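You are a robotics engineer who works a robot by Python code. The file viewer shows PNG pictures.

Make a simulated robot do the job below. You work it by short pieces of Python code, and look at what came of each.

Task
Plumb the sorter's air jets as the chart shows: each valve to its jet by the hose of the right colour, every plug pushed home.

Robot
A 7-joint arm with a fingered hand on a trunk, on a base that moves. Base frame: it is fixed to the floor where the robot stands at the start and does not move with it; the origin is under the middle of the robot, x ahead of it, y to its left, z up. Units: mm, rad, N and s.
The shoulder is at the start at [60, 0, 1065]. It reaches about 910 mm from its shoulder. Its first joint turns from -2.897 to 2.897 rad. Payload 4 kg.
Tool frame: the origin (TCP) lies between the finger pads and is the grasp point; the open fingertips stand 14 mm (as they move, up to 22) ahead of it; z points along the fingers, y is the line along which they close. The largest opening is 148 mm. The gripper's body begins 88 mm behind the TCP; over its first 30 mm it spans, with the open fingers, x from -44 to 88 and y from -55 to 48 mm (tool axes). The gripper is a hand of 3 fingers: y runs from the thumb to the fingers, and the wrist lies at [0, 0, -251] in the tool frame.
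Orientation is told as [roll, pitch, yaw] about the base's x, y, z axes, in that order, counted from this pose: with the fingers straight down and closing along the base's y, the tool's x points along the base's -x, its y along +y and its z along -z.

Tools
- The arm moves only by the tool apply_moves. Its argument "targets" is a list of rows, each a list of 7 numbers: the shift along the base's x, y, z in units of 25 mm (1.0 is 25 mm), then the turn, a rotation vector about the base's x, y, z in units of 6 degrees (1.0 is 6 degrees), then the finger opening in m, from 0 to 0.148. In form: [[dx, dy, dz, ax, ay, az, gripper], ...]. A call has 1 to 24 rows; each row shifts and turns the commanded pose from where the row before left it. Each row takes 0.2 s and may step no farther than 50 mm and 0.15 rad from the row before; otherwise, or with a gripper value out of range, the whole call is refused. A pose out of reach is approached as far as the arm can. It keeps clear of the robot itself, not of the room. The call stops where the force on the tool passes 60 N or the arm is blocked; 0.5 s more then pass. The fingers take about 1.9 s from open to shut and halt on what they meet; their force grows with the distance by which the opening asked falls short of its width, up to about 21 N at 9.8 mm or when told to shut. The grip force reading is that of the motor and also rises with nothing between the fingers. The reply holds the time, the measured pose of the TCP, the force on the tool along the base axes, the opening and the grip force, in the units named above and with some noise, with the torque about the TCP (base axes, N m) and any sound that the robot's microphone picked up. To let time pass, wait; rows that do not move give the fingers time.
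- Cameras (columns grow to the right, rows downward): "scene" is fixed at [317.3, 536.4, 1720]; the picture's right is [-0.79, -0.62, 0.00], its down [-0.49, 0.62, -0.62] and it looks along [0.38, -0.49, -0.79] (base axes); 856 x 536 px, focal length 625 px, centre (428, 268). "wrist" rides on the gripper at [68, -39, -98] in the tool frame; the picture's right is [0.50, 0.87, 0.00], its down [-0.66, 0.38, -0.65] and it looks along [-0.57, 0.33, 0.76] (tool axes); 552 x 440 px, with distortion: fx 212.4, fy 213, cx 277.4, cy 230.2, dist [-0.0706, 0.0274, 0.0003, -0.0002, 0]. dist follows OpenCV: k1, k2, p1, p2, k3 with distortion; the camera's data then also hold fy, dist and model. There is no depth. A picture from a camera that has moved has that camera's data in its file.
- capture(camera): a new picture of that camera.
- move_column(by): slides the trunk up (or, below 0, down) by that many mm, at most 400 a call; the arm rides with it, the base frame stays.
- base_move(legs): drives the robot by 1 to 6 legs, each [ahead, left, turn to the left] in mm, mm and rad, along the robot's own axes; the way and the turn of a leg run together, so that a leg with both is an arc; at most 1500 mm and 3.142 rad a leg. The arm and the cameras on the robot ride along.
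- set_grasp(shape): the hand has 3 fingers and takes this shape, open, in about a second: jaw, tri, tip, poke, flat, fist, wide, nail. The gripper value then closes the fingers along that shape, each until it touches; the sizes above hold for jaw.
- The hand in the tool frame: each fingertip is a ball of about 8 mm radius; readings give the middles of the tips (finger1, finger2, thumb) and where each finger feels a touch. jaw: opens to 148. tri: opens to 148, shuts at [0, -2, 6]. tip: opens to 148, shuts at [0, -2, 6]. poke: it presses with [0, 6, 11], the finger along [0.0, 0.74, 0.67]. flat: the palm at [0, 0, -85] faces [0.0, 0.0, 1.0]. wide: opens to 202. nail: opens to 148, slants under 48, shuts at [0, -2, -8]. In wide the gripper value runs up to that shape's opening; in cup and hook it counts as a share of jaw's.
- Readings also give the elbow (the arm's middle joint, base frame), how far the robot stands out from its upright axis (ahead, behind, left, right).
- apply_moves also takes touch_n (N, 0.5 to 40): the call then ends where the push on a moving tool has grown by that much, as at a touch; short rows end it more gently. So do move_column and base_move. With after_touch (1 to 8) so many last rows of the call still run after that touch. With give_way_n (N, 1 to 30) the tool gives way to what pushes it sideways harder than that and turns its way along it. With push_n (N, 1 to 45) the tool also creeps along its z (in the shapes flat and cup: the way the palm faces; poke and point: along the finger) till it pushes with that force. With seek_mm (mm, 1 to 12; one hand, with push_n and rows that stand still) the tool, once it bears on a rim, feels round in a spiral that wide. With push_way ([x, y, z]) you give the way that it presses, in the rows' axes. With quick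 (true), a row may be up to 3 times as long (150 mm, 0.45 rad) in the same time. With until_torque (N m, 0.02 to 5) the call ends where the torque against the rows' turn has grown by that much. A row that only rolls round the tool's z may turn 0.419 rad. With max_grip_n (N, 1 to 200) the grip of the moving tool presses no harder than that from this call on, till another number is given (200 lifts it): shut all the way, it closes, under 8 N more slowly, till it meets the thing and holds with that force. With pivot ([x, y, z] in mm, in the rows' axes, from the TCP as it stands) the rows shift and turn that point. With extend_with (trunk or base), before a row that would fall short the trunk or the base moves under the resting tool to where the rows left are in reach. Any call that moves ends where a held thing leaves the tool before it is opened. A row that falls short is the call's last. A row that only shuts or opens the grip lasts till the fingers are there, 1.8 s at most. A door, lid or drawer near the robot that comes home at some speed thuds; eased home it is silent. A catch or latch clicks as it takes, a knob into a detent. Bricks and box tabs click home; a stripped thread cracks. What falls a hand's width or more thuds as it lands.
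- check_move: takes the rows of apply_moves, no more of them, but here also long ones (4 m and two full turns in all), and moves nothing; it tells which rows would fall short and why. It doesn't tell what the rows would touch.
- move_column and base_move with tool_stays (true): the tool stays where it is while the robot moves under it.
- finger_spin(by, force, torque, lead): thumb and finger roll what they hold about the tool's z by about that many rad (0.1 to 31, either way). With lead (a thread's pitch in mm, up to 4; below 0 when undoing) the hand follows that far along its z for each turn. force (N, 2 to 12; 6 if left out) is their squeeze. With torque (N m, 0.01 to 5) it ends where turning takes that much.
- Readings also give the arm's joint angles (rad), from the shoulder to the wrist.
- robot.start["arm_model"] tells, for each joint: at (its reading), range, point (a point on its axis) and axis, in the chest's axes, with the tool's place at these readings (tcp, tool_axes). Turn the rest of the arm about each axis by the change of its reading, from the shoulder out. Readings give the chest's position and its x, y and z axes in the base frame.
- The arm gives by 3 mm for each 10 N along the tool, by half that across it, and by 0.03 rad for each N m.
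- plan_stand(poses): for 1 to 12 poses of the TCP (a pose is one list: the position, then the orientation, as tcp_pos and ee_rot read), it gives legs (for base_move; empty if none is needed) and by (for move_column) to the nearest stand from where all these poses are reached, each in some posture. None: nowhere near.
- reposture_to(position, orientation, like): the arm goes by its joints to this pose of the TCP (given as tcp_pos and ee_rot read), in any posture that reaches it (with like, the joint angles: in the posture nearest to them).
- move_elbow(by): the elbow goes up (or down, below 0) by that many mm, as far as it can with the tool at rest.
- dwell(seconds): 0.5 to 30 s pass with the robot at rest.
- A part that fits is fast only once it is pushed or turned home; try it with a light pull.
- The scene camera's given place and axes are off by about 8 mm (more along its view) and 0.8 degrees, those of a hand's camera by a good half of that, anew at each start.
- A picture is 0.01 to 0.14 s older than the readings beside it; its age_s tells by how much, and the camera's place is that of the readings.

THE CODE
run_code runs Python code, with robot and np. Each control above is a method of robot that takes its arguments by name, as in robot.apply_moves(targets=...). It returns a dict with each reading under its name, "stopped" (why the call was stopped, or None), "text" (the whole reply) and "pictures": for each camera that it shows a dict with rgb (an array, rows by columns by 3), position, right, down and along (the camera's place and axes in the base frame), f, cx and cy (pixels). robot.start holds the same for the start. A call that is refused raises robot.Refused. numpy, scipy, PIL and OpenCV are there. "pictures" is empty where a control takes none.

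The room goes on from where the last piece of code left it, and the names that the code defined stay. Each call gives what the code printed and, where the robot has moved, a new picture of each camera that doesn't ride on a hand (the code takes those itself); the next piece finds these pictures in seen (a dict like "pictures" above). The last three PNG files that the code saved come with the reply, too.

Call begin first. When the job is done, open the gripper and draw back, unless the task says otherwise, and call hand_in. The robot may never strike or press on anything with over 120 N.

Request:
begin()

```text
The code runs in /workdir/runs/start0.
clock: 0.0
tcp_pos: [463.1, -62.6, 1196.2]
ee_rot: [0.001, 0.0, 0.0]
wrist_force: [-0.3, 0.2, -0.8]
wrist_torque: [0.0, 0.01, 0.0]
opening: 148.0
grasp_force: 0.0
shape: jaw
fingertips: [[71.7, 40.2, 6.0], [-71.7, 40.9, 6.2], [0.4, -82.0, 5.9]]
joint angles: [0.527, 0.166, 0.447, 1.363, -0.072, 1.628, -1.662]
elbow: [141.2, -30.2, 1391.6]
trunk travel left (down, up): [-500.0, 90.0]
robot x, y, heading: [1.4, 1.7, -0.004]
stands out: [546.0, 285.0, 326.0, 261.0]
chest position: [1.1, -0.4, 1065.5]
chest axes: [[1.0, 0.0, 0.0], [0.0, 1.0, 0.0], [0.0, 0.0, 1.0]]
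at 0 s; pictures: scene
```

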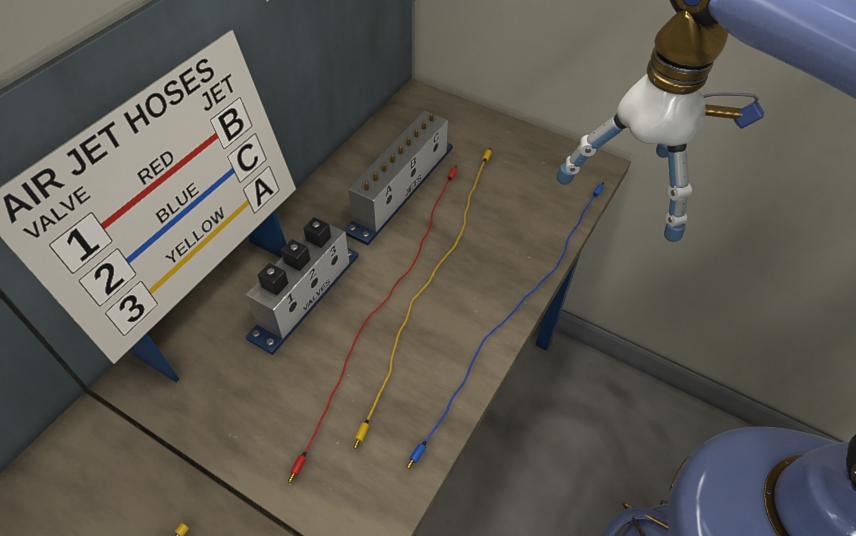

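```python
from PIL import Image
import cv2, json
print(robot.start.keys())
print(robot.start['arm_model'])
r=robot.capture(camera='scene'); 
print(r.keys())
s=r['pictures']['scene']
print({k:v for k,v in s.items() if k!='rgb'})
Image.fromarray(s['rgb']).crop((220,80,640,500)).resize((1260,1260),Image.LANCZOS).save('s.png')
r=robot.capture(camera='wrist'); w=r['pictures']['wrist']
print({k:v for k,v in w.items() if k!='rgb'})
Image.fromarray(w['rgb']).resize((1104,880),Image.LANCZOS).save('w.png')
```

```text
dict_keys(['stopped', 'text', 'clock', 'tcp_pos', 'ee_rot', 'wrist_force', 'wrist_torque', 'opening', 'grasp_force', 'shape', 'fingertips', 'joint angles', 'elbow', 'trunk travel left (down, up)', 'robot x, y, heading', 'stands out', 'chest position', 'chest axes', 'pictures', 'arm_model'])
{'at': [0.52709, 0.1665, 0.44593, 1.36258, -0.07138, 1.62787, -1.66086], 'range': [[-2.86234, 2.86234], [-1.46608, 2.05949], [-2.56563, 2.56563], [0.03491, 2.56563], [-2.86234, 2.86234], [-2.00713, 2.00713], [-3.00197, 3.00197]], 'point': [[60.0, 0.0, -161.7], [60.0, -0.1, 0.2], [74.4, -8.5, 99.8], [144.2, -30.9, 326.7], [244.7, -42.6, 369.0], [463.4, -62.5, 381.6], [463.4, -62.5, 311.6]], 'axis': [[0.0, 0.0, -1.0], [0.503, 0.8643, 0.0001], [0.1432, -0.0834, 0.9862], [0.0862, 0.9937, 0.0716], [0.9942, -0.0904, 0.0575], [0.0905, 0.9959, 0.0004], [0.0006, 0.0003, -1.0]], 'slides': [False, False, False, False, False, False, False], 'tcp': [463.5, -62.4, 131.0], 'tool_axes': [[-1.0, 0.0006, -0.0006], [0.0006, 1.0, 0.0003], [0.0006, 0.0003, -1.0]]}
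dict_keys(['stopped', 'text', 'taken', 'pictures'])
{'position': array([ 317.3,  536.4, 1720. ]), 'right': array([-0.7861, -0.6181,  0.    ]), 'down': array([-0.4853,  0.6171, -0.6194]), 'along': array([ 0.3829, -0.4869, -0.785 ]), 'f': 624.9, 'cx': 428.0, 'cy': 268.0, 'age_s': 0.07}
{'position': array([ 396.9, -101.2, 1293.1]), 'right': array([-5.002e-01,  8.659e-01, -6.000e-04]), 'down': array([0.6547, 0.3786, 0.6543]), 'along': array([ 0.5668,  0.3269, -0.7562]), 'f': 212.4, 'cx': 277.4, 'cy': 230.2, 'fy': 213.0, 'dist': array([-0.0706,  0.0274,  0.0003, -0.0002,  0.    ]), 'model': 'radial', 'age_s': 0.047}
at 0 s; pictures: s.png, w.png
```

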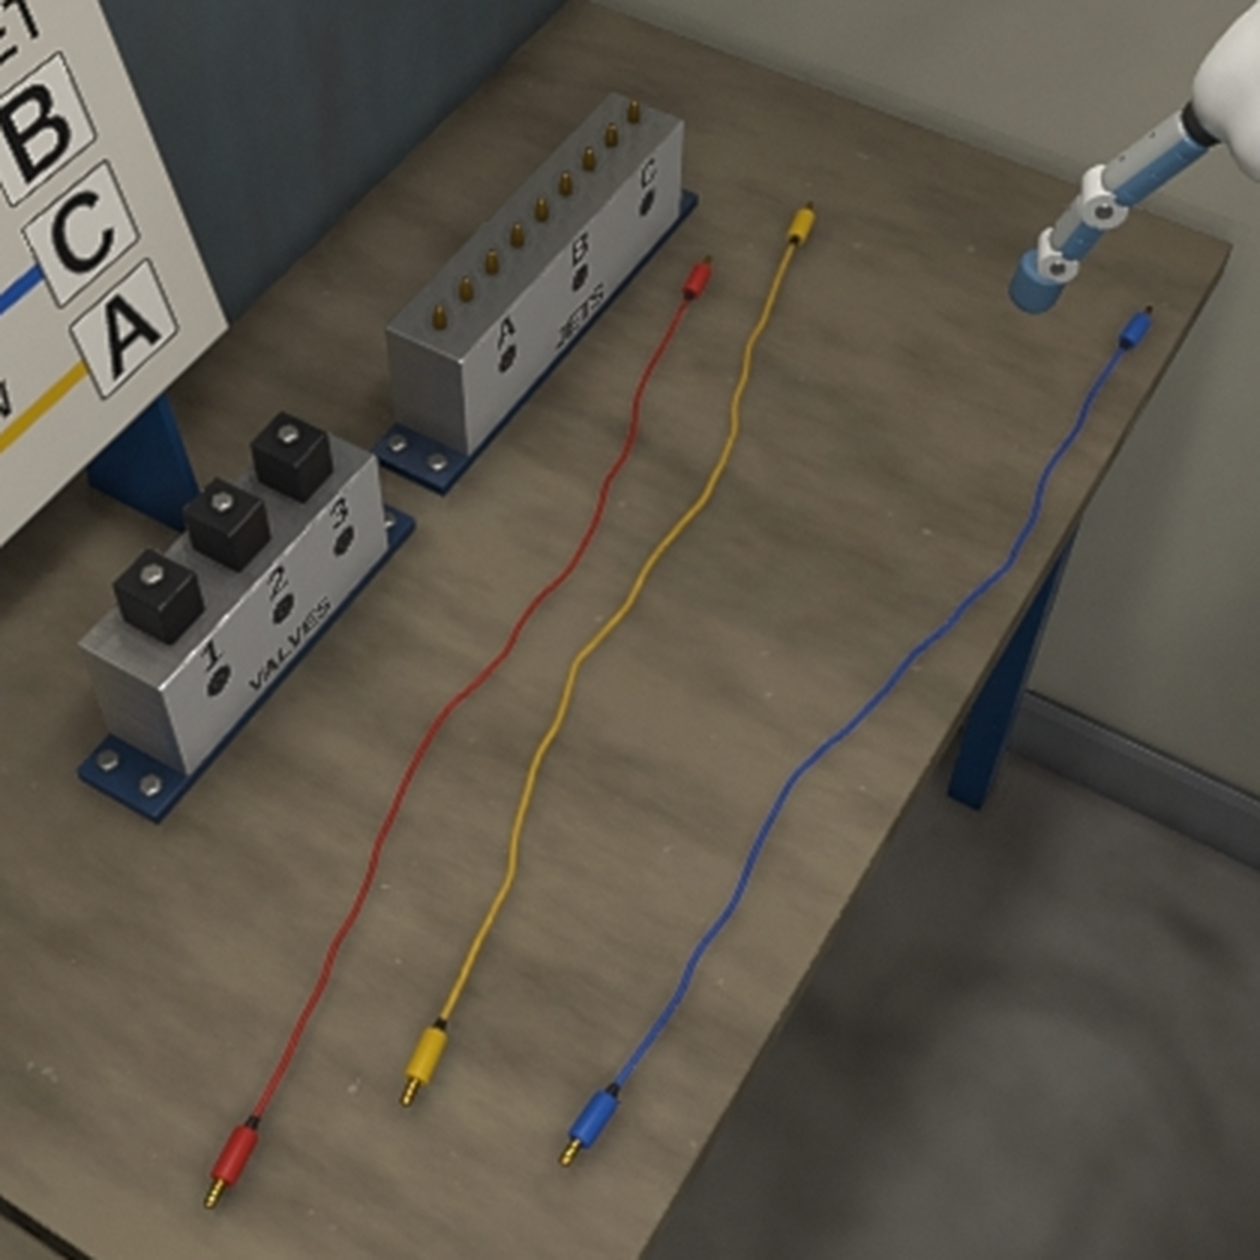

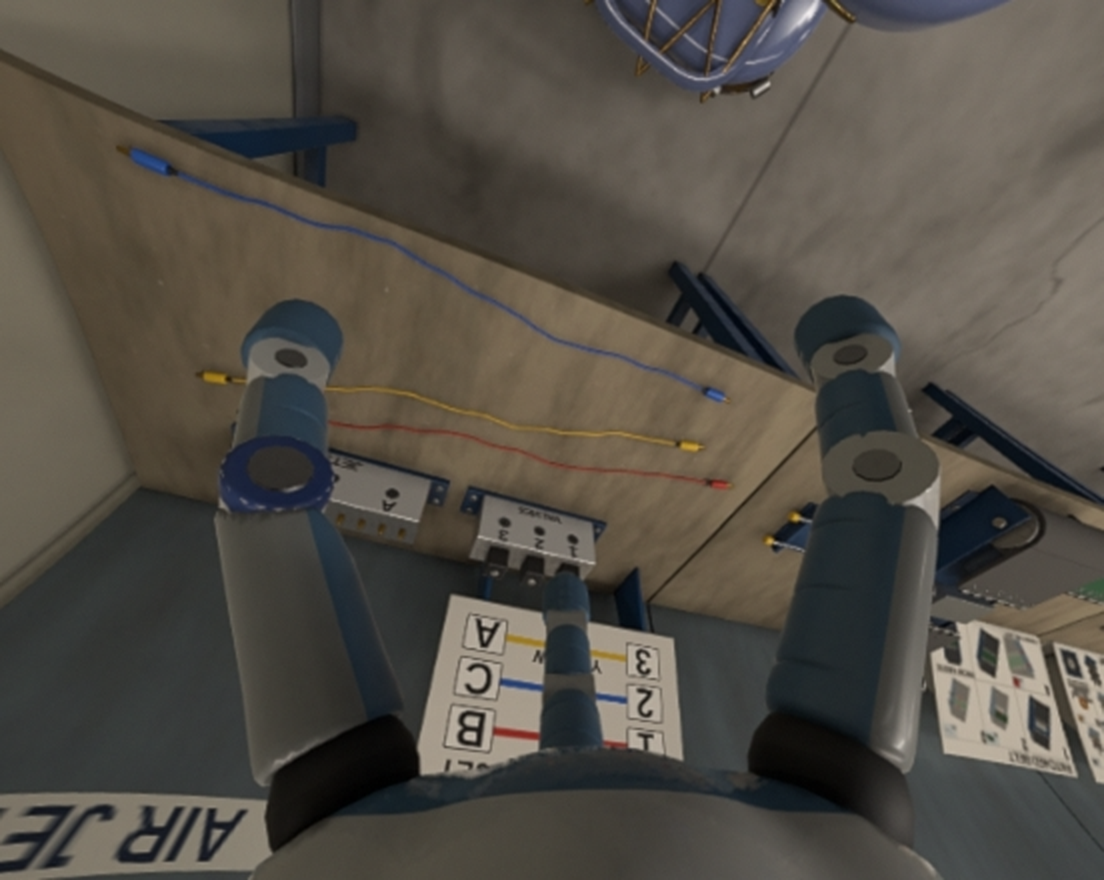

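```python
from scipy.spatial.transform import Rotation as Rot
def ray(p,u,v):
    if 'dist' in p:
        K=np.array([[p['f'],0,p['cx']],[0,p['fy'],p['cy']],[0,0,1.]])
        x,y=cv2.undistortPointsIter(np.array([[[u,v]]],float),K,np.array(p['dist']),None,None,(3,100,1e-9))[0,0]
    else:
        x=(u-p['cx'])/p['f']; y=(v-p['cy'])/p['f']
    d=x*np.array(p['right'])+y*np.array(p['down'])+np.array(p['along'])
    return np.array(p['position'],float),d/np.linalg.norm(d)
def proj(p,X):
    X=np.atleast_2d(np.array(X,float))-p['position']
    c=np.stack([X@p['right'],X@p['down'],X@p['along']],1)
    x=c[:,0]/c[:,2];y=c[:,1]/c[:,2]
    if 'dist' in p:
        k1,k2,p1,p2,k3=p['dist'];r2=x*x+y*y;k=1+k1*r2+k2*r2*r2+k3*r2**3
        x,y=x*k+2*p1*x*y+p2*(r2+2*x*x), y*k+p1*(r2+2*y*y)+2*p2*x*y
    return np.squeeze(np.stack([x*p['f']+p['cx'],y*p.get('fy',p['f'])+p['cy']],1))
def tri(rays):
    A=np.zeros((3,3));b=np.zeros(3)
    for o,d in rays:
        M=np.eye(3)-np.outer(d,d);A+=M;b+=M@o
    X=np.linalg.solve(A,b)
    return X,[round(float(np.linalg.norm(np.cross(X-o,d))),1) for o,d in rays]
def onz(p,u,v,z):
    o,d=ray(p,u,v);return o+d*(z-o[2])/d[2]
np.set_printoptions(precision=2,suppress=True,linewidth=150)
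s0,w0=s,w
pts={'blueR':((1135,330),(150,161)),'blueL':((593,1118),(714,395)),'yelR':((801,225),(215,377)),'yelL':((425,1055),(689,446)),'redL':((236,1155),(718,484)),
'v1':((218,682),(573,539)),'v2':((283,608),(539,531)),'v3':((344,541),(505,523)),'A':((508,358),(392,493))}
for k,(a,b) in pts.items():
    print(k,*tri([ray(s,220+a[0]/3-.33,80+a[1]/3-.33),ray(w,b[0]/2-.25,b[1]/2-.25)]))
```

```text
blueR [ 622.42 -421.63  800.31] [6.5, 6.5]
blueL [561.23 251.77 783.68] [1.0, 1.0]
yelR [ 857.55 -356.4   807.86] [1.8, 1.8]
yelL [649.7  281.06 786.9 ] [2.4, 2.4]
redL [688.7  380.3  785.71] [3.3, 3.3]
v1 [870.16 204.   844.89] [2.7, 2.7]
v2 [878.01 144.16 846.4 ] [2.1, 2.1]
v3 [883.96  86.56 849.09] [1.3, 1.3]
A [905.34 -89.27 851.08] [0.6, 0.6]
at 0 s; pictures: none, as the robot has not moved
```

```python
R0=np.diag([-1.,1,-1])
def Rof(e): return Rot.from_euler('xyz',e).as_matrix()@R0
def eul(R): return Rot.from_matrix(R@R0).as_euler('xyz')
def RR(yaw,tilt=0,roll=0):  # deg; tilt>0: fingers lean toward the heading
    return Rot.from_euler('xyz',[roll,-tilt,yaw],degrees=True).as_matrix()@R0
S={'r':robot.start,'g':0.148}
def upd(r):
    if 'tcp_pos' in r: S['r']=r
    return r
def P(): return np.array(S['r']['tcp_pos'],float)
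def Rm(): return Rof(S['r']['ee_rot'])
def brief(r=None):
    r=r or S['r']
    print('t',r['clock'],'pos',r['tcp_pos'],'rot',np.degrees(r['ee_rot']).round(1),'F',r['wrist_force'],'T',r['wrist_torque'],'open',r['opening'],'gf',r['grasp_force'],'stop',r['stopped'])
    extra=[l for l in r['text'].split('\n') if not any(l.startswith(k) for k in ['clock','tcp_pos','ee_rot','wrist_','opening','grasp_force','shape','fingertips','joint angles','elbow','trunk','robot x','stands','chest'])]
    if extra: print('   ',extra)
def rows_to(pos=None,R=None,g=None,step=30,rstep=0.1,p0=None,Rs=None):
    p0=P() if p0 is None else p0; Rs=Rm() if Rs is None else Rs
    d=np.zeros(3) if pos is None else np.array(pos,float)-p0
    rv=np.zeros(3) if R is None else Rot.from_matrix(R@Rs.T).as_rotvec()
    n=int(max(1,np.ceil(np.linalg.norm(d)/step),np.ceil(np.linalg.norm(rv)/rstep)))
    g=S['g'] if g is None else g
    return [[*map(float,d/n/25),*map(float,np.degrees(rv)/n/6),float(g)] for _ in range(n)]
def run(rows,**k):
    for i in range(0,len(rows),24):
        r=upd(robot.apply_moves(targets=rows[i:i+24],**k)); S['g']=rows[min(i+23,len(rows)-1)][6]
        if r['stopped']: break
    return r
def goto(pos=None,R=None,g=None,step=30,rstep=0.1,q=False,**k):
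    r=run(rows_to(pos,R,g,step,rstep),**k)
    if not q or r['stopped']: brief(r)
    return r
def rel(d,**k): return goto(P()+np.array(d,float),**k)
def grip(g,n=1,**k):
    r=run([[0,0,0,0,0,0,g]]*n,**k); brief(r); return r
def chk(pos,R):
    rows=rows_to(pos,R,step=1e3,rstep=0.7)
    print(robot.check_move(targets=rows)['text'])
def cap(c='wrist'):
    p=robot.capture(camera=c)['pictures'][c]; p['tcp']=P(); p['R']=Rm(); return p
def show(p,name,box=None,k=2):
    im=Image.fromarray(p['rgb'])
    if box: im=im.crop(box)
    im.resize((int(im.width*k),int(im.height*k)),Image.BICUBIC).save(name)
r=grip(0.014); print(r['text']); print(r['pictures'].keys())
w=cap(); show(w,'w.png'); s=cap('scene'); show(s,'s.png',(540,0,800,260),4)
```

```text
t 3.0 pos [463.1, -62.6, 1196.2] rot [0.1 0.  0. ] F [0.6, 0.2, -0.3] T [-0.01, -0.01, 0.01] open 15.4 gf 0.0 stop None
    ['mean force: [-0.17, 0.02, -0.11]', "joints allow a turn about the tool's z of: [4.712, -1.396]"]
clock: 3.0
tcp_pos: [463.1, -62.6, 1196.2]
ee_rot: [0.001, 0.0, 0.0]
wrist_force: [0.6, 0.2, -0.3]
mean force: [-0.17, 0.02, -0.11]
wrist_torque: [-0.01, -0.01, 0.01]
opening: 15.4
grasp_force: 0.0
shape: jaw
fingertips: [[12.1, 7.2, 5.8], [-12.1, 6.9, 4.7], [-0.2, -15.3, 5.8]]
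joint angles: [0.527, 0.166, 0.447, 1.363, -0.072, 1.628, -1.662]
elbow: [141.2, -30.2, 1391.6]
joints allow a turn about the tool's z of: [4.712, -1.396]
trunk travel left (down, up): [-500.0, 90.0]
robot x, y, heading: [1.4, 1.7, -0.004]
stands out: [518.0, 285.0, 326.0, 261.0]
chest position: [1.1, -0.5, 1065.5]
chest axes: [[1.0, 0.0, 0.0], [0.0, 1.0, 0.0], [0.0, 0.0, 1.0]]
dict_keys([])
at 3 s; pictures: scene, w.png, s.png
```

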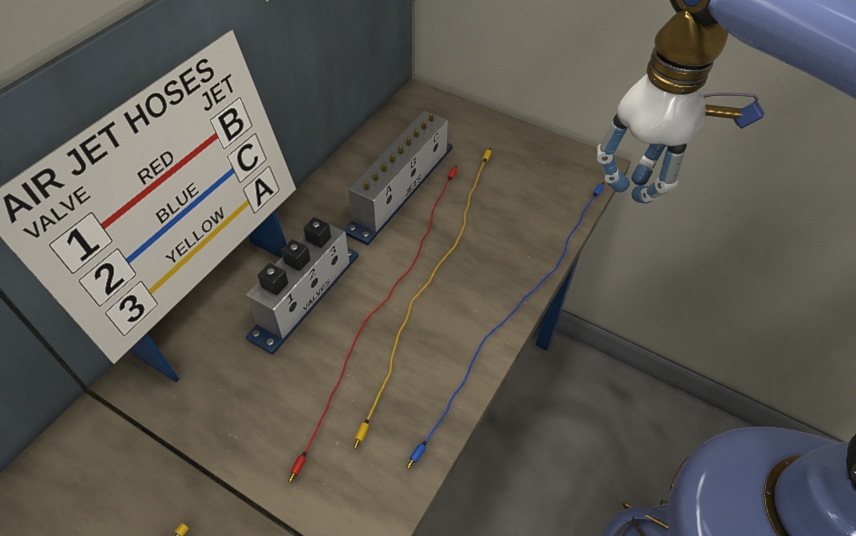

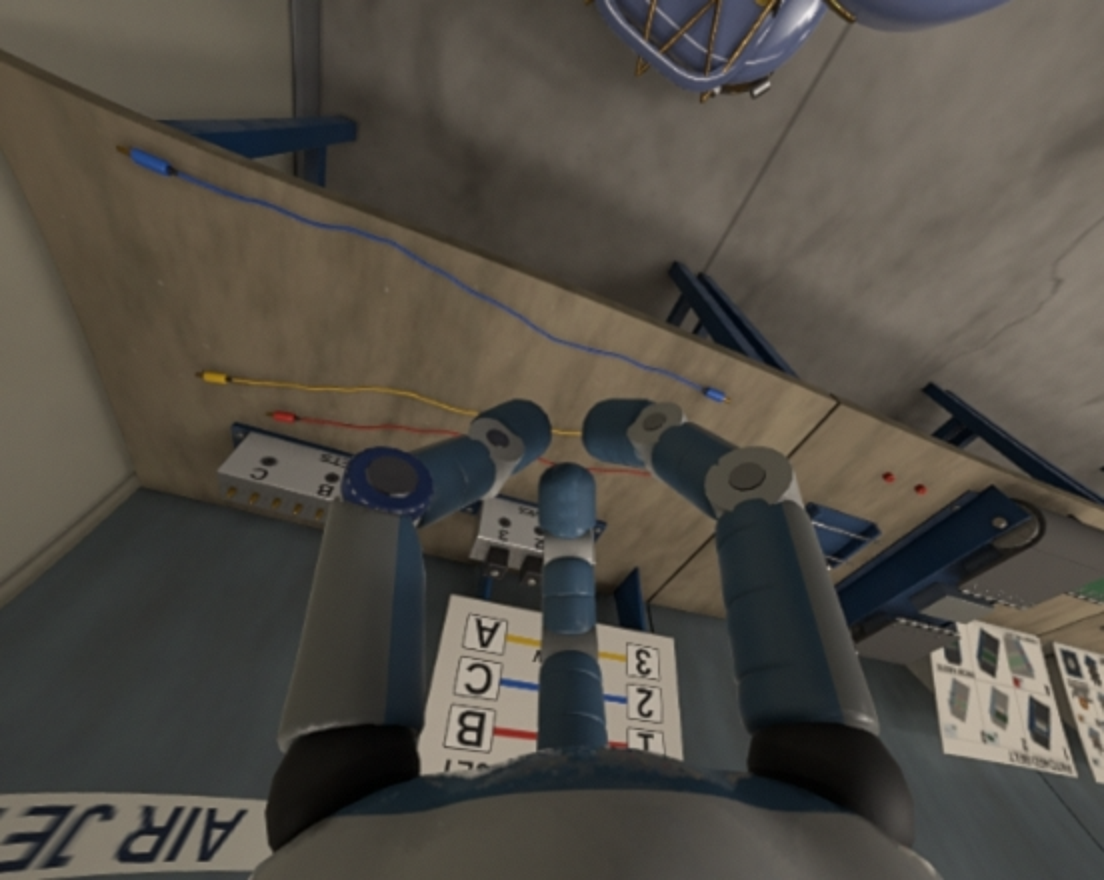

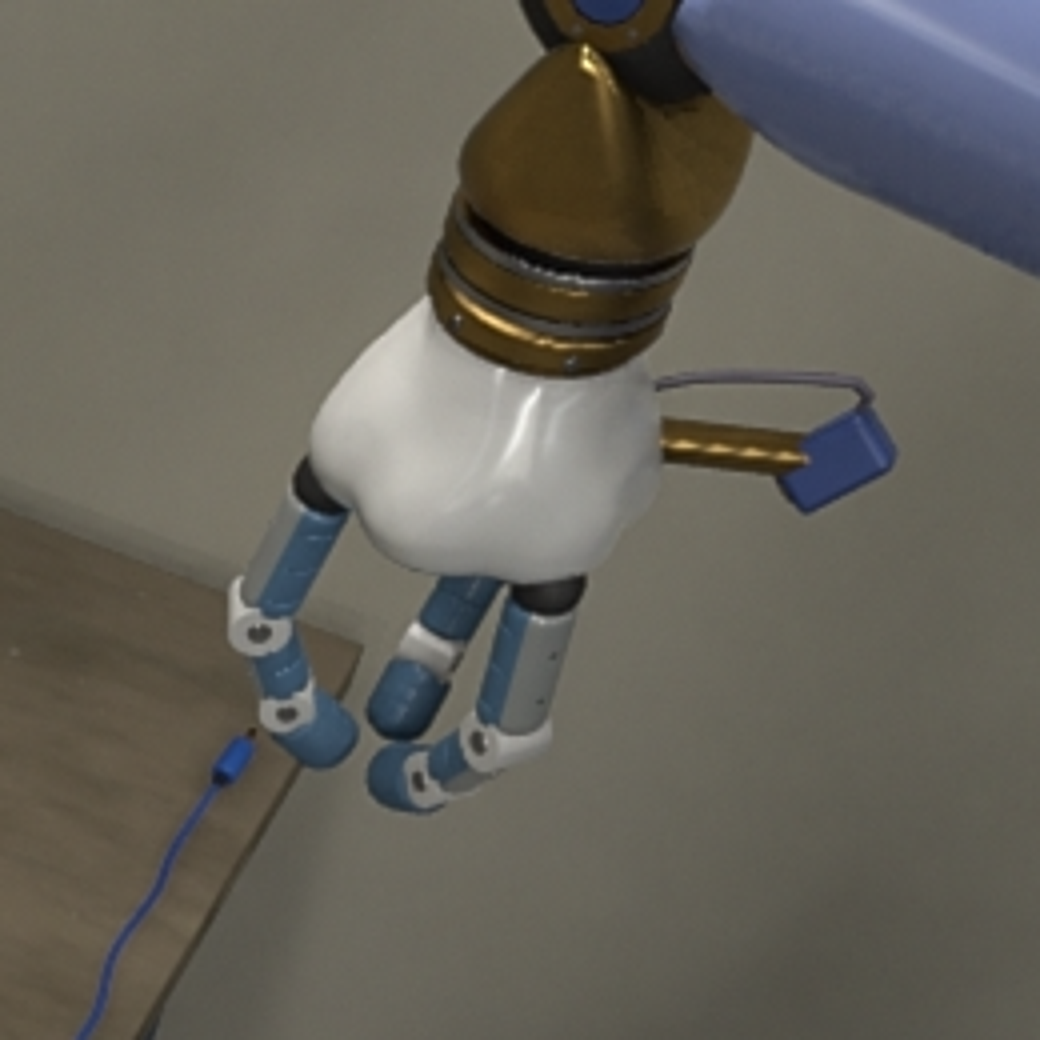

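```python
grip(0.148)
r=upd(robot.base_move(legs=[[170,60,0]])); print(r['text'])
V=[]
goto([700,100,1050],RR(0)); V.append(cap()); show(V[-1],'w1.png')
goto([720,230,980],RR(10)); V.append(cap()); show(V[-1],'w2.png')
print(S['r']['text'])
```

```text
t 5.0 pos [463.1, -62.6, 1196.2] rot [0.1 0.  0. ] F [-0.4, 0.0, 0.3] T [-0.01, -0.01, -0.03] open 147.1 gf 0.1 stop None
    ['mean force: [0.24, 0.01, 0.18]', "joints allow a turn about the tool's z of: [4.712, -1.396]"]
clock: 6.9
tcp_pos: [632.8, -1.5, 1195.1]
ee_rot: [0.001, 0.0, 0.0]
wrist_force: [-0.4, -0.6, -0.3]
wrist_torque: [0.05, -0.04, 0.01]
opening: 147.1
grasp_force: 0.2
shape: jaw
fingertips: [[71.3, 40.7, 5.0], [-71.6, 40.7, 5.0], [0.1, -81.5, 5.8]]
joint angles: [0.527, 0.168, 0.445, 1.361, -0.072, 1.628, -1.662]
elbow: [314.3, 30.2, 1391.6]
trunk travel left (down, up): [-500.0, 90.0]
robot x, y, heading: [167.9, 60.2, 0.001]
stands out: [546.0, 331.0, 325.0, 315.0]
chest position: [169.1, 61.3, 1065.0]
chest axes: [[1.0, 0.0014, 0.0005], [-0.0014, 1.0, 0.0005], [-0.0005, -0.0005, 1.0]]
t 8.8 pos [701.8, 101.1, 1051.8] rot [0.1 0.  0. ] F [1.1, 0.0, -0.8] T [-0.06, 0.0, 0.0] open 147.1 gf 0.0 stop None
    ["joints allow a turn about the tool's z of: [4.538, -2.269]"]
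t 10.3 pos [718.7, 228.3, 979.3] rot [-0.1  0.1  9.7] F [0.5, -0.2, 0.6] T [0.0, 0.0, -0.02] open 147.1 gf 0.0 stop None
    ["joints allow a turn about the tool's z of: [5.061, -2.269]"]
clock: 10.3
tcp_pos: [718.7, 228.3, 979.3]
ee_rot: [-0.002, 0.002, 0.17]
wrist_force: [0.5, -0.2, 0.6]
wrist_torque: [0.0, 0.0, -0.02]
opening: 147.1
grasp_force: 0.0
shape: jaw
fingertips: [[71.2, 41.1, 6.1], [-71.6, 40.7, 5.0], [0.1, -81.5, 5.8]]
joint angles: [0.016, 0.6, 0.515, 1.454, -0.311, 1.168, -1.196]
elbow: [444.7, 77.3, 1325.9]
joints allow a turn about the tool's z of: [5.061, -2.269]
trunk travel left (down, up): [-500.0, 90.0]
robot x, y, heading: [167.7, 60.2, 0.001]
stands out: [624.0, 330.0, 326.0, 315.0]
chest position: [169.4, 61.6, 1065.0]
chest axes: [[1.0, 0.0014, 0.0], [-0.0014, 1.0, 0.0], [0.0, 0.0, 1.0]]
at 10 s; pictures: scene, w1.png, w2.png
```

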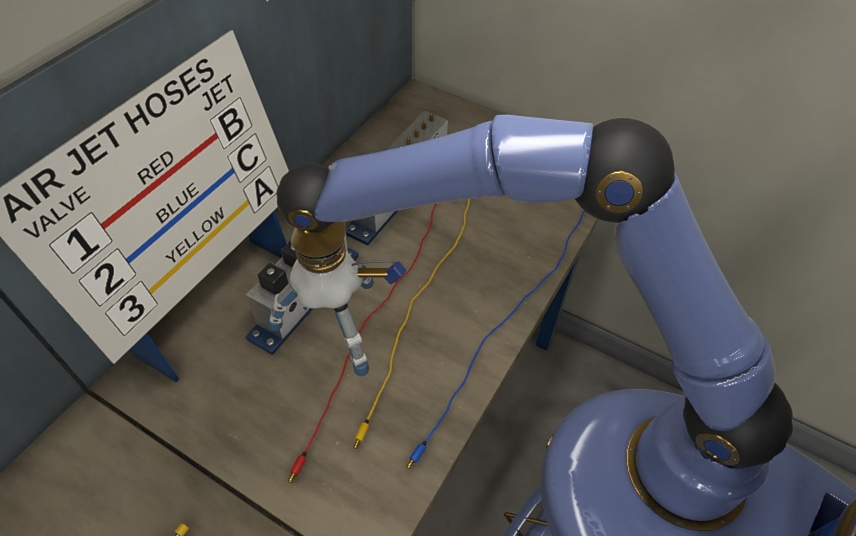

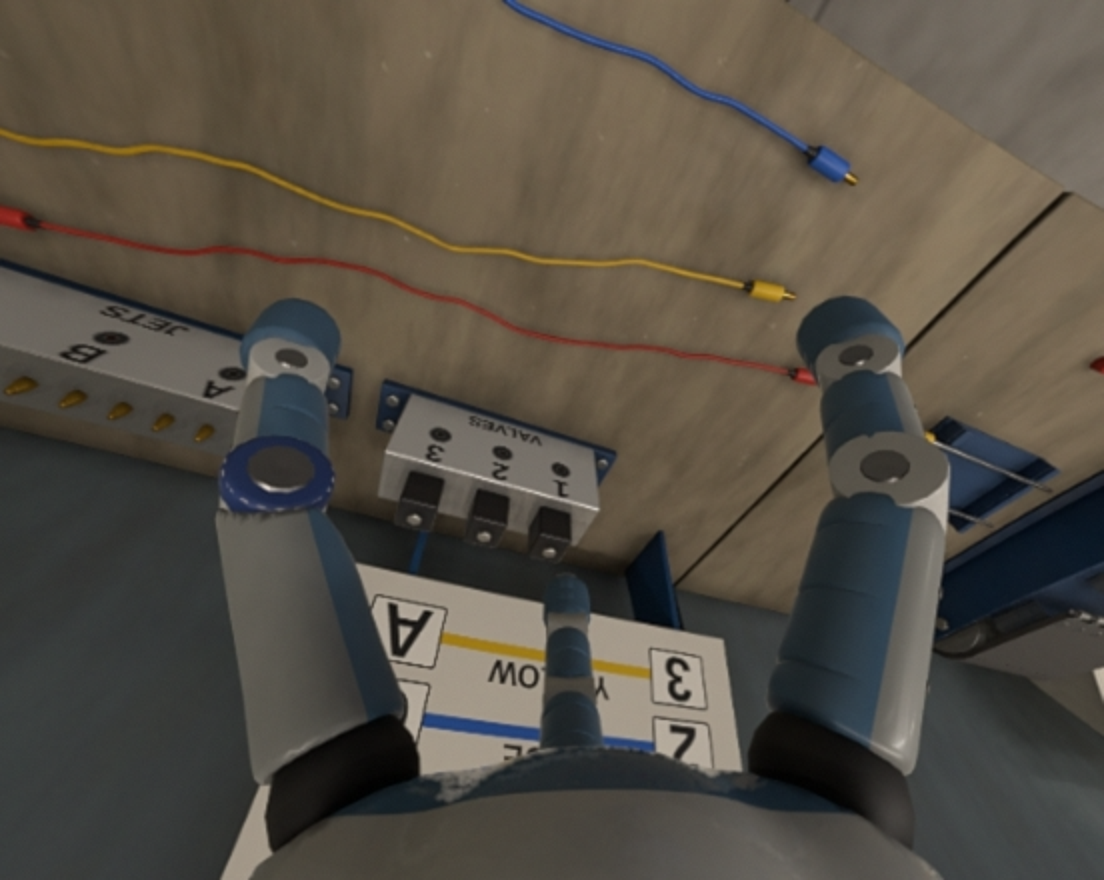

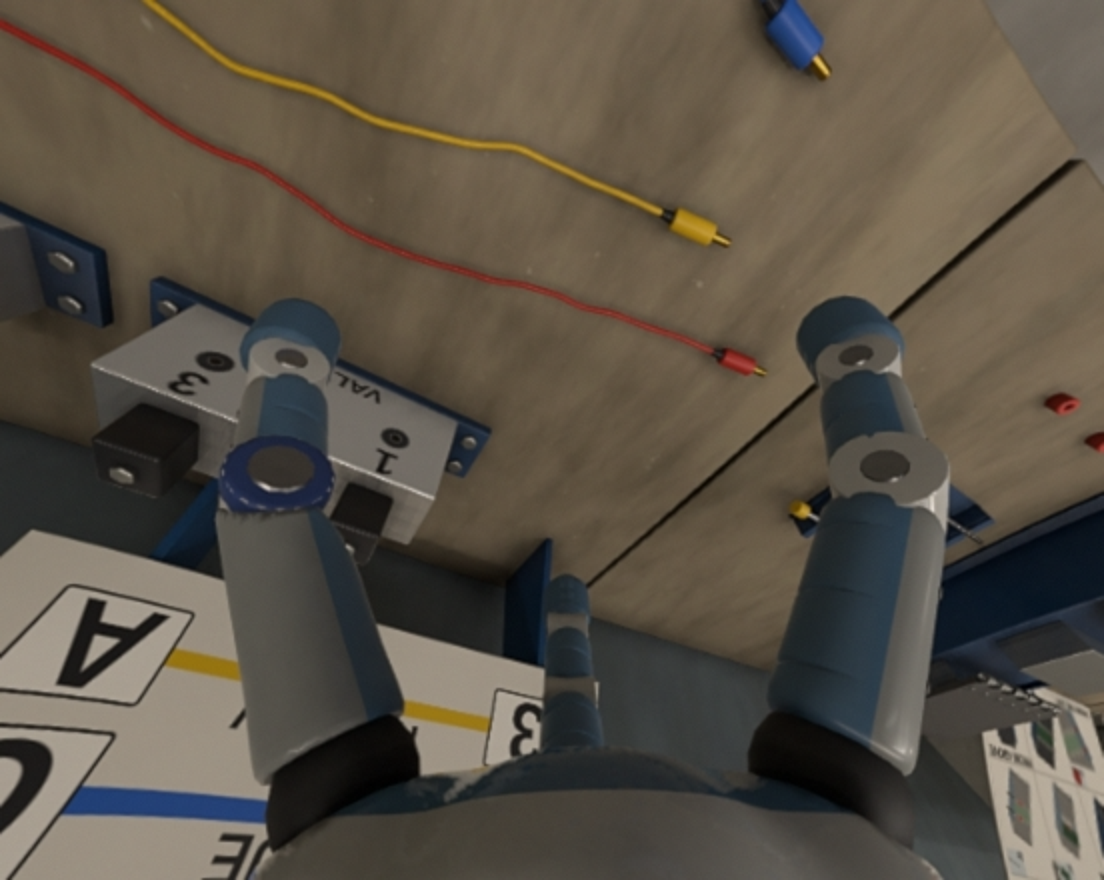

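```python
goto([740,150,900],RR(-23)); V.append(cap()); show(V[-1],'w1.png')
goto([750,230,900],RR(-60)); V.append(cap()); show(V[-1],'w2.png')
goto([760,70,900],RR(10)); V.append(cap()); show(V[-1],'w3.png')
```

```text
t 12.0 pos [738.2, 149.4, 901.1] rot [ -0.2   0.  -22.9] F [-0.4, 0.0, -0.1] T [0.01, 0.01, 0.01] open 147.1 gf 0.0 stop None
    ["joints allow a turn about the tool's z of: [4.712, -2.618]"]
t 13.8 pos [750.3, 231.9, 899.2] rot [  0.1   0.  -60.2] F [0.5, 0.5, -0.4] T [-0.01, -0.04, 0.04] open 147.1 gf 0.0 stop None
    ["joints allow a turn about the tool's z of: [3.84, -3.316]"]
t 16.9 pos [759.8, 68.3, 900.5] rot [ 0.4 -0.2 10.5] F [0.5, 0.6, 0.9] T [0.0, 0.01, -0.03] open 147.1 gf 0.0 stop None
    ["joints allow a turn about the tool's z of: [5.411, -1.92]"]
at 17 s; pictures: scene, w1.png, w2.png, w3.png
```

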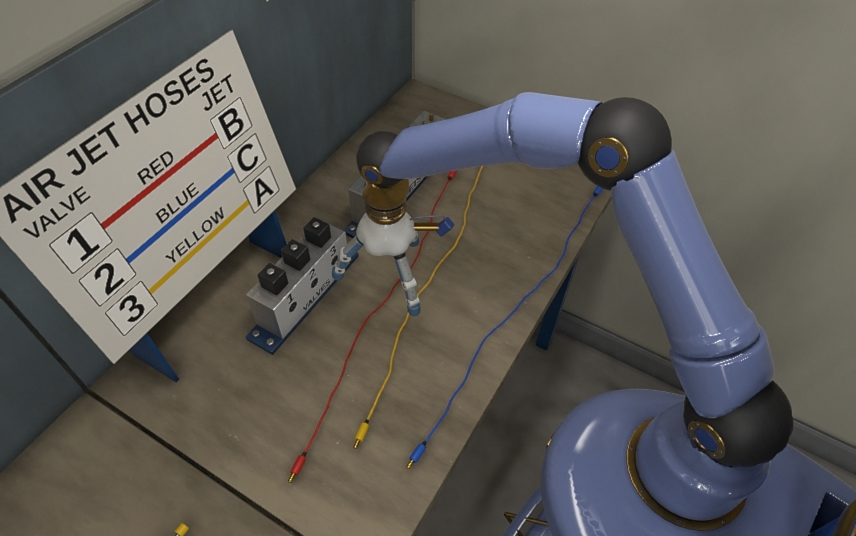

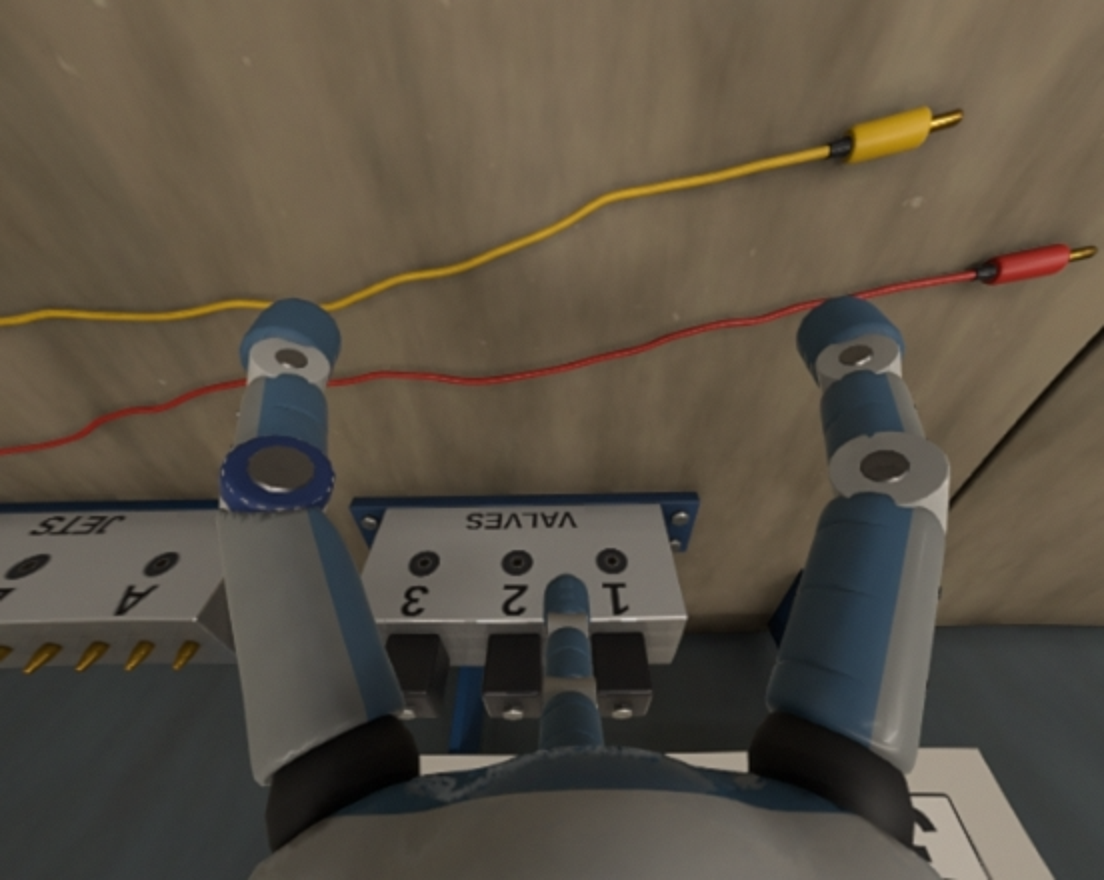

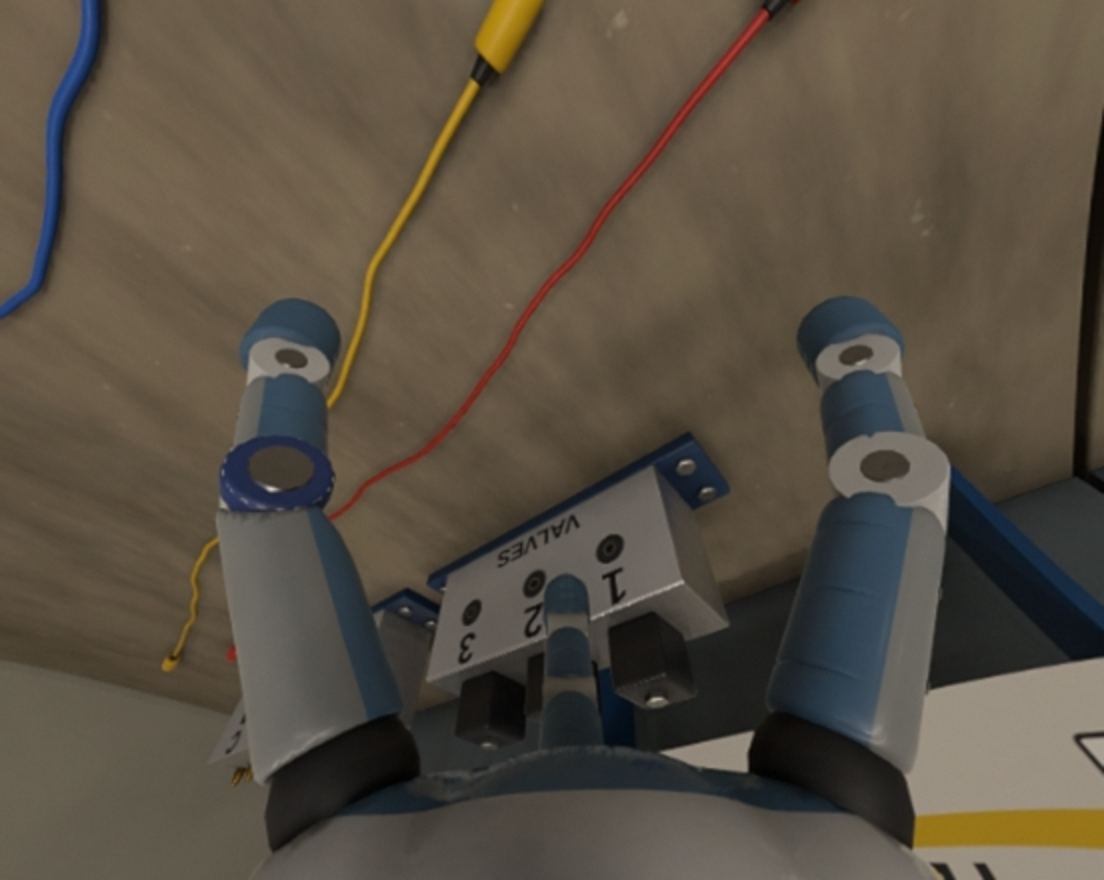

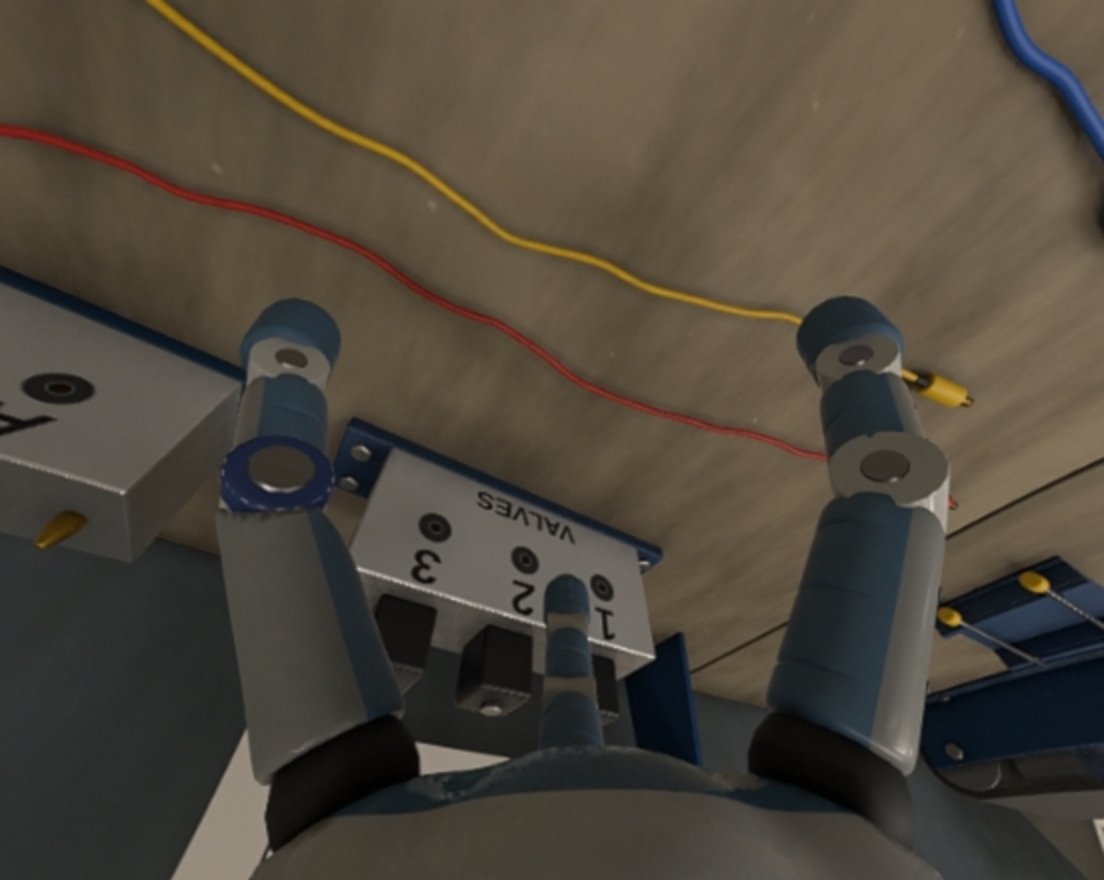

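```python
from scipy.optimize import least_squares
def blob(p,u,v,rad=10):
    g=p['rgb'].astype(float).mean(2); k=6
    x0,y0=int(round(u))-rad-6,int(round(v))-rad-2
    W,H=2*rad+13,2*rad+5
    x0=max(x0,0)
    c=cv2.resize(g[y0:y0+H,x0:x0+W],None,fx=k,fy=k,interpolation=cv2.INTER_CUBIC)
    bg=np.percentile(c,70); lo=np.percentile(c,4)
    m=(c<(bg+lo)/2+2).astype(np.uint8)
    cs,_=cv2.findContours(m,cv2.RETR_EXTERNAL,cv2.CHAIN_APPROX_NONE)
    pt=((u-x0+.5)*k,(v-y0+.5)*k)
    cc=max(cs,key=lambda q:cv2.pointPolygonTest(q,pt,True))
    (a,b),ax,an=cv2.fitEllipse(cc)
    return (a+.5)/k-.5+x0,(b+.5)/k-.5+y0,np.array(ax)/k
O={0:dict(v1=(561,470),v2=(502,453),v3=(440,435),B=(111,338),tp=(599,507),tm=(386,452),yt=(796,297),bt=(858,182)),
1:dict(v1=(396,438),v3=(214,362),tp=(435,496),tm=(93,365),yt=(731,243),rt=(766,373),bt=(827,76)),
2:dict(v1=(611,561),v2=(516,562),v3=(424,563),A=(162,564),B=(28,566),tp=(687,617),yt=(962,116),rt=(1097,250),jp=(196,620)),
3:dict(v1=(609,548),v2=(535,583),v3=(472,612),tp=(685,584),tm=(426,681)),
4:dict(v1=(602,588),v2=(524,560),v3=(435,527),A=(58,388),tp=(654,656),jp=(126,492))}
obs=[]
def addobs(i,d):
    for k,(u,v) in d.items():
        u,v=u/2-.25,v/2-.25; sg=0.8
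        if k in('v1','v2','v3','A','B','C'):
            a,b,ax=blob(V[i],u,v,rad=13 if u<90 or u>460 else 10); print(i,k,round(a-u,1),round(b-v,1),ax)
            if abs(a-u)<1.5 and abs(b-v)<1.5: u,v,sg=a,b,0.25
        obs.append((i,k,u,v,sg))
for i,d in O.items(): addobs(i,d)
for p in V:
    print((p['position']-p['tcp'])@p['R'], p['along']@p['R'], p['right']@p['R'])
```

```text
0 v1 -0.4 -0.2 [5.98 9.91]
0 v2 0.0 -0.2 [ 6.41 10.22]
0 v3 0.0 -0.3 [ 6.79 10.88]
0 B -0.1 -0.0 [ 6.45 17.99]
1 v1 -0.7 -0.0 [ 9.02 14.36]
1 v3 0.3 -0.3 [ 9.49 19.31]
2 v1 0.1 -0.1 [12.65 15.66]
2 v2 0.3 0.2 [12.5  15.59]
2 v3 -0.2 0.2 [11.8  16.06]
2 A -0.5 -0.1 [ 8.74 19.49]
2 B -0.3 0.2 [ 7.73 24.69]
3 v1 0.2 0.2 [11.37 16.39]
3 v2 -0.5 0.2 [ 9.19 15.32]
3 v3 -0.3 0.1 [ 7.41 14.47]
4 v1 -0.3 -0.3 [ 9.38 14.88]
4 v2 0.2 -0.0 [11.43 15.66]
4 v3 -0.3 0.2 [13.48 17.09]
4 A -0.1 0.1 [15.25 36.38]
[ 66.8  -38.9  -96.84] [-0.57  0.33  0.76] [0.5  0.87 0.  ]
[ 67.79 -39.32 -97.29] [-0.57  0.33  0.75] [0.5  0.86 0.  ]
[ 67.4  -38.37 -98.69] [-0.56  0.33  0.76] [ 0.5   0.87 -0.  ]
[ 65.1  -38.42 -98.34] [-0.57  0.33  0.76] [0.5  0.87 0.  ]
[ 67.76 -38.37 -96.74] [-0.57  0.33  0.76] [0.5  0.87 0.  ]
at 17 s; pictures: none, as the robot has not moved
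```

```python
for i in range(4):
    r=upd(robot.dwell(seconds=0.5)); p=cap(); print(r['tcp_pos'],r['ee_rot'],p['position'],np.round(p['along'],4).tolist(), r['joint angles'])
def corr(p,c,n=None):
    q=dict(p); R=p['R']
    D=R@Rot.from_rotvec(c[3:6]).as_matrix()@R.T
    q['position']=p['position']+R@c[:3]
    if n is not None:
        D=Rot.from_rotvec(n[3:]).as_matrix()@D; q['position']=q['position']+n[:3]
    for k in('right','down','along'): q[k]=D@p[k]
    return q
def BA(obs,extra=None,verbose=True):
    names=sorted({o[1] for o in obs}); names=[n for n in names if sum(o[1]==n for o in obs)>1]
    ob=[o for o in obs if o[1] in names]; views=sorted({o[0] for o in ob})
    X0=[tri([ray(V[o[0]],o[2],o[3]) for o in ob if o[1]==n])[0] for n in names]
    def f(x):
        c=x[:6]; X=x[6:6+3*len(names)].reshape(-1,3); N=x[6+3*len(names):].reshape(-1,6)
        Q={v:corr(V[v],c,N[j]) for j,v in enumerate(views)}
        r=[(proj(Q[i],X[names.index(k)])-(u,v))/sg for i,k,u,v,sg in ob]
        r+= [c[:3]/3,c[3:]/0.008,(N[:,:3]/0.7).ravel(),(N[:,3:]/0.002).ravel()]
        if extra: r+=extra(c,dict(zip(names,X)))
        return np.concatenate(r)
    x=np.r_[np.zeros(6),np.ravel(X0),np.zeros(6*len(views))]
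    o=least_squares(f,x,x_scale='jac',loss='soft_l1',f_scale=2)
    sd=np.sqrt(np.diag(np.linalg.inv(o.jac.T@o.jac)))
    X=dict(zip(names,o.x[6:6+3*len(names)].reshape(-1,3)))
    if verbose:
        print('cal',o.x[:3],np.degrees(o.x[3:6]),'sd',sd[:3],np.degrees(sd[3:6]),'rms',np.sqrt(np.mean(o.fun[:2*len(ob)]**2)))
        for j,n in enumerate(names): print(n,X[n],sd[6+3*j:9+3*j])
    return o.x[:6],X
CAL,X=BA(obs)
```

```text
[759.7, 68.3, 900.4] [0.007, -0.004, 0.182] [699.7  17.7 996.7] [0.501, 0.4286, -0.7517] [0.291, 0.731, 0.461, 1.484, -0.353, 1.005, -1.497]
[759.7, 68.4, 900.4] [0.007, -0.004, 0.182] [700.8  18.1 997.5] [0.5016, 0.4287, -0.7515] [0.291, 0.731, 0.461, 1.484, -0.353, 1.005, -1.496]
[759.7, 68.4, 900.4] [0.007, -0.004, 0.182] [700.8  18.1 997.5] [0.5017, 0.4287, -0.7514] [0.291, 0.731, 0.461, 1.484, -0.353, 1.005, -1.496]
[759.7, 68.4, 900.4] [0.007, -0.004, 0.182] [700.8  18.1 997.5] [0.5017, 0.4287, -0.7514] [0.291, 0.731, 0.461, 1.484, -0.353, 1.005, -1.496]
cal [ 6.93 -7.54  0.12] [-0.05  0.13  0.32] sd [1.6  1.72 3.  ] [0.24 0.23 0.36] rms 0.4258373856101712
A [910.75 -98.3  838.18] [3.45 2.41 3.97]
B [ 922.16 -185.23  839.17] [3.21 2.56 4.  ]
bt [551.53 270.28 784.64] [2.45 3.15 6.53]
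jp [904.55 -48.92 876.89] [3.49 2.15 3.74]
rt [672.08 396.63 787.13] [2.19 5.66 5.95]
tm [890.24  42.84 878.11] [2.22 1.94 3.57]
tp [861.99 235.68 877.66] [1.7  1.56 3.4 ]
v1 [866.81 196.86 839.04] [1.21 1.52 3.36]
v2 [875.55 138.04 838.83] [1.14 1.64 3.35]
v3 [884.51  79.18 838.53] [1.33 1.71 3.38]
yt [633.87 298.93 784.58] [1.77 3.66 5.71]
at 19 s; pictures: scene
```

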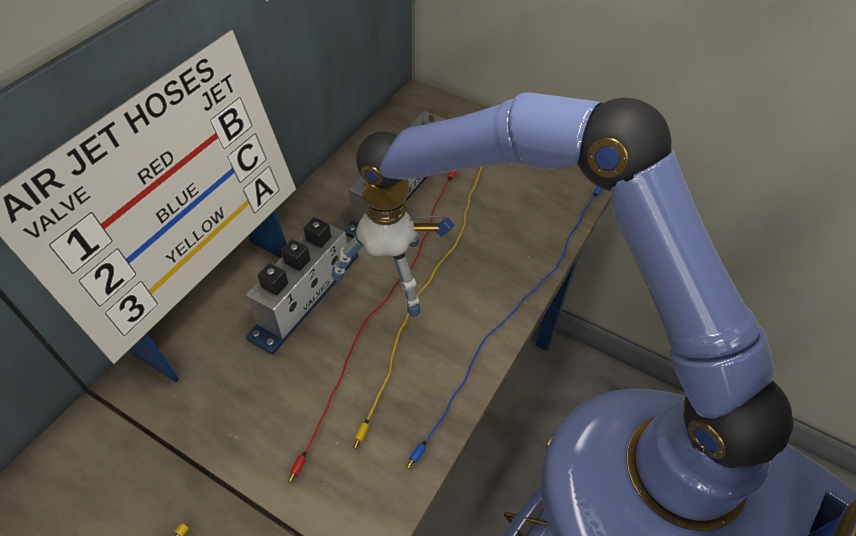

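```python
from PIL import ImageDraw
def tipsw(p,tips): return np.array(tips)@p['R'].T+p['tcp']
def overlay(p,name,pts=[],box=None,k=2,circ=[],lines=[]):
    im=Image.fromarray(p['rgb']); box=box or (0,0,im.width,im.height)
    im=im.crop(box); im=im.resize((int(im.width*k),int(im.height*k)),Image.BICUBIC); d=ImageDraw.Draw(im)
    T=lambda u,v:((u+.5-box[0])*k,(v+.5-box[1])*k)
    for (u,v),col in pts:
        x,y=T(u,v); d.line([x-5,y,x+5,y],fill=col); d.line([x,y-5,x,y+5],fill=col)
    for L,col in lines:
        d.line([T(*a) for a in L],fill=col)
    im.save(name); return im
def sph(q,C,r):
    v=C-q['position']; D=np.linalg.norm(v); v/=D
    a=np.cross(v,[0.3,0.2,1]); a/=np.linalg.norm(a); b=np.cross(v,a); t=np.linspace(0,2*np.pi,40)
    return proj(q,C-v*r*r/D+r*np.sqrt(1-r*r/D/D)*(np.outer(np.cos(t),a)+np.outer(np.sin(t),b)))
FT=[]
for g,nm in((0.014,'w1.png'),(0.06,'w2.png'),(0.148,'w3.png')):
    r=grip(g); p=cap(); p['tips']=r['fingertips']; FT.append(p); print(r['fingertips'])
    L=[]
    for c,col in((np.zeros(6),'red'),(CAL,'lime')):
        q=corr(p,c); L+=[(sph(q,t,8),col) for t in tipsw(p,r['fingertips'])]
    overlay(p,nm,lines=L,box=(100,120,470,340),k=3)
```

```text
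t 21.9 pos [759.7, 68.4, 900.4] rot [ 0.4 -0.2 10.4] F [1.2, -1.0, -0.8] T [0.0, -0.04, 0.02] open 13.9 gf 0.2 stop None
    ['mean force: [0.05, 0.18, 0.06]', "joints allow a turn about the tool's z of: [5.411, -1.92]"]
[[11.4, 6.3, 5.1], [-11.1, 6.5, 4.9], [0.1, -15.6, 6.1]]
t 22.9 pos [759.7, 68.4, 900.4] rot [ 0.4 -0.2 10.4] F [0.0, 0.0, 0.4] T [-0.01, 0.01, -0.01] open 60.9 gf 0.0 stop None
    ['mean force: [0.09, 0.08, -0.1]', "joints allow a turn about the tool's z of: [5.411, -1.92]"]
[[32.6, 18.3, 5.6], [-33.1, 18.9, 6.0], [0.6, -37.4, 6.4]]
t 24.2 pos [759.7, 68.4, 900.4] rot [ 0.4 -0.2 10.4] F [0.2, 0.1, -0.3] T [-0.01, 0.0, -0.02] open 148.0 gf 0.0 stop None
    ['mean force: [0.09, 0.03, 0.16]', "joints allow a turn about the tool's z of: [5.411, -1.92]"]
[[71.2, 41.4, 5.3], [-70.9, 40.3, 5.2], [0.2, -82.0, 5.8]]
at 24 s; pictures: scene, w1.png, w2.png, w3.png
```

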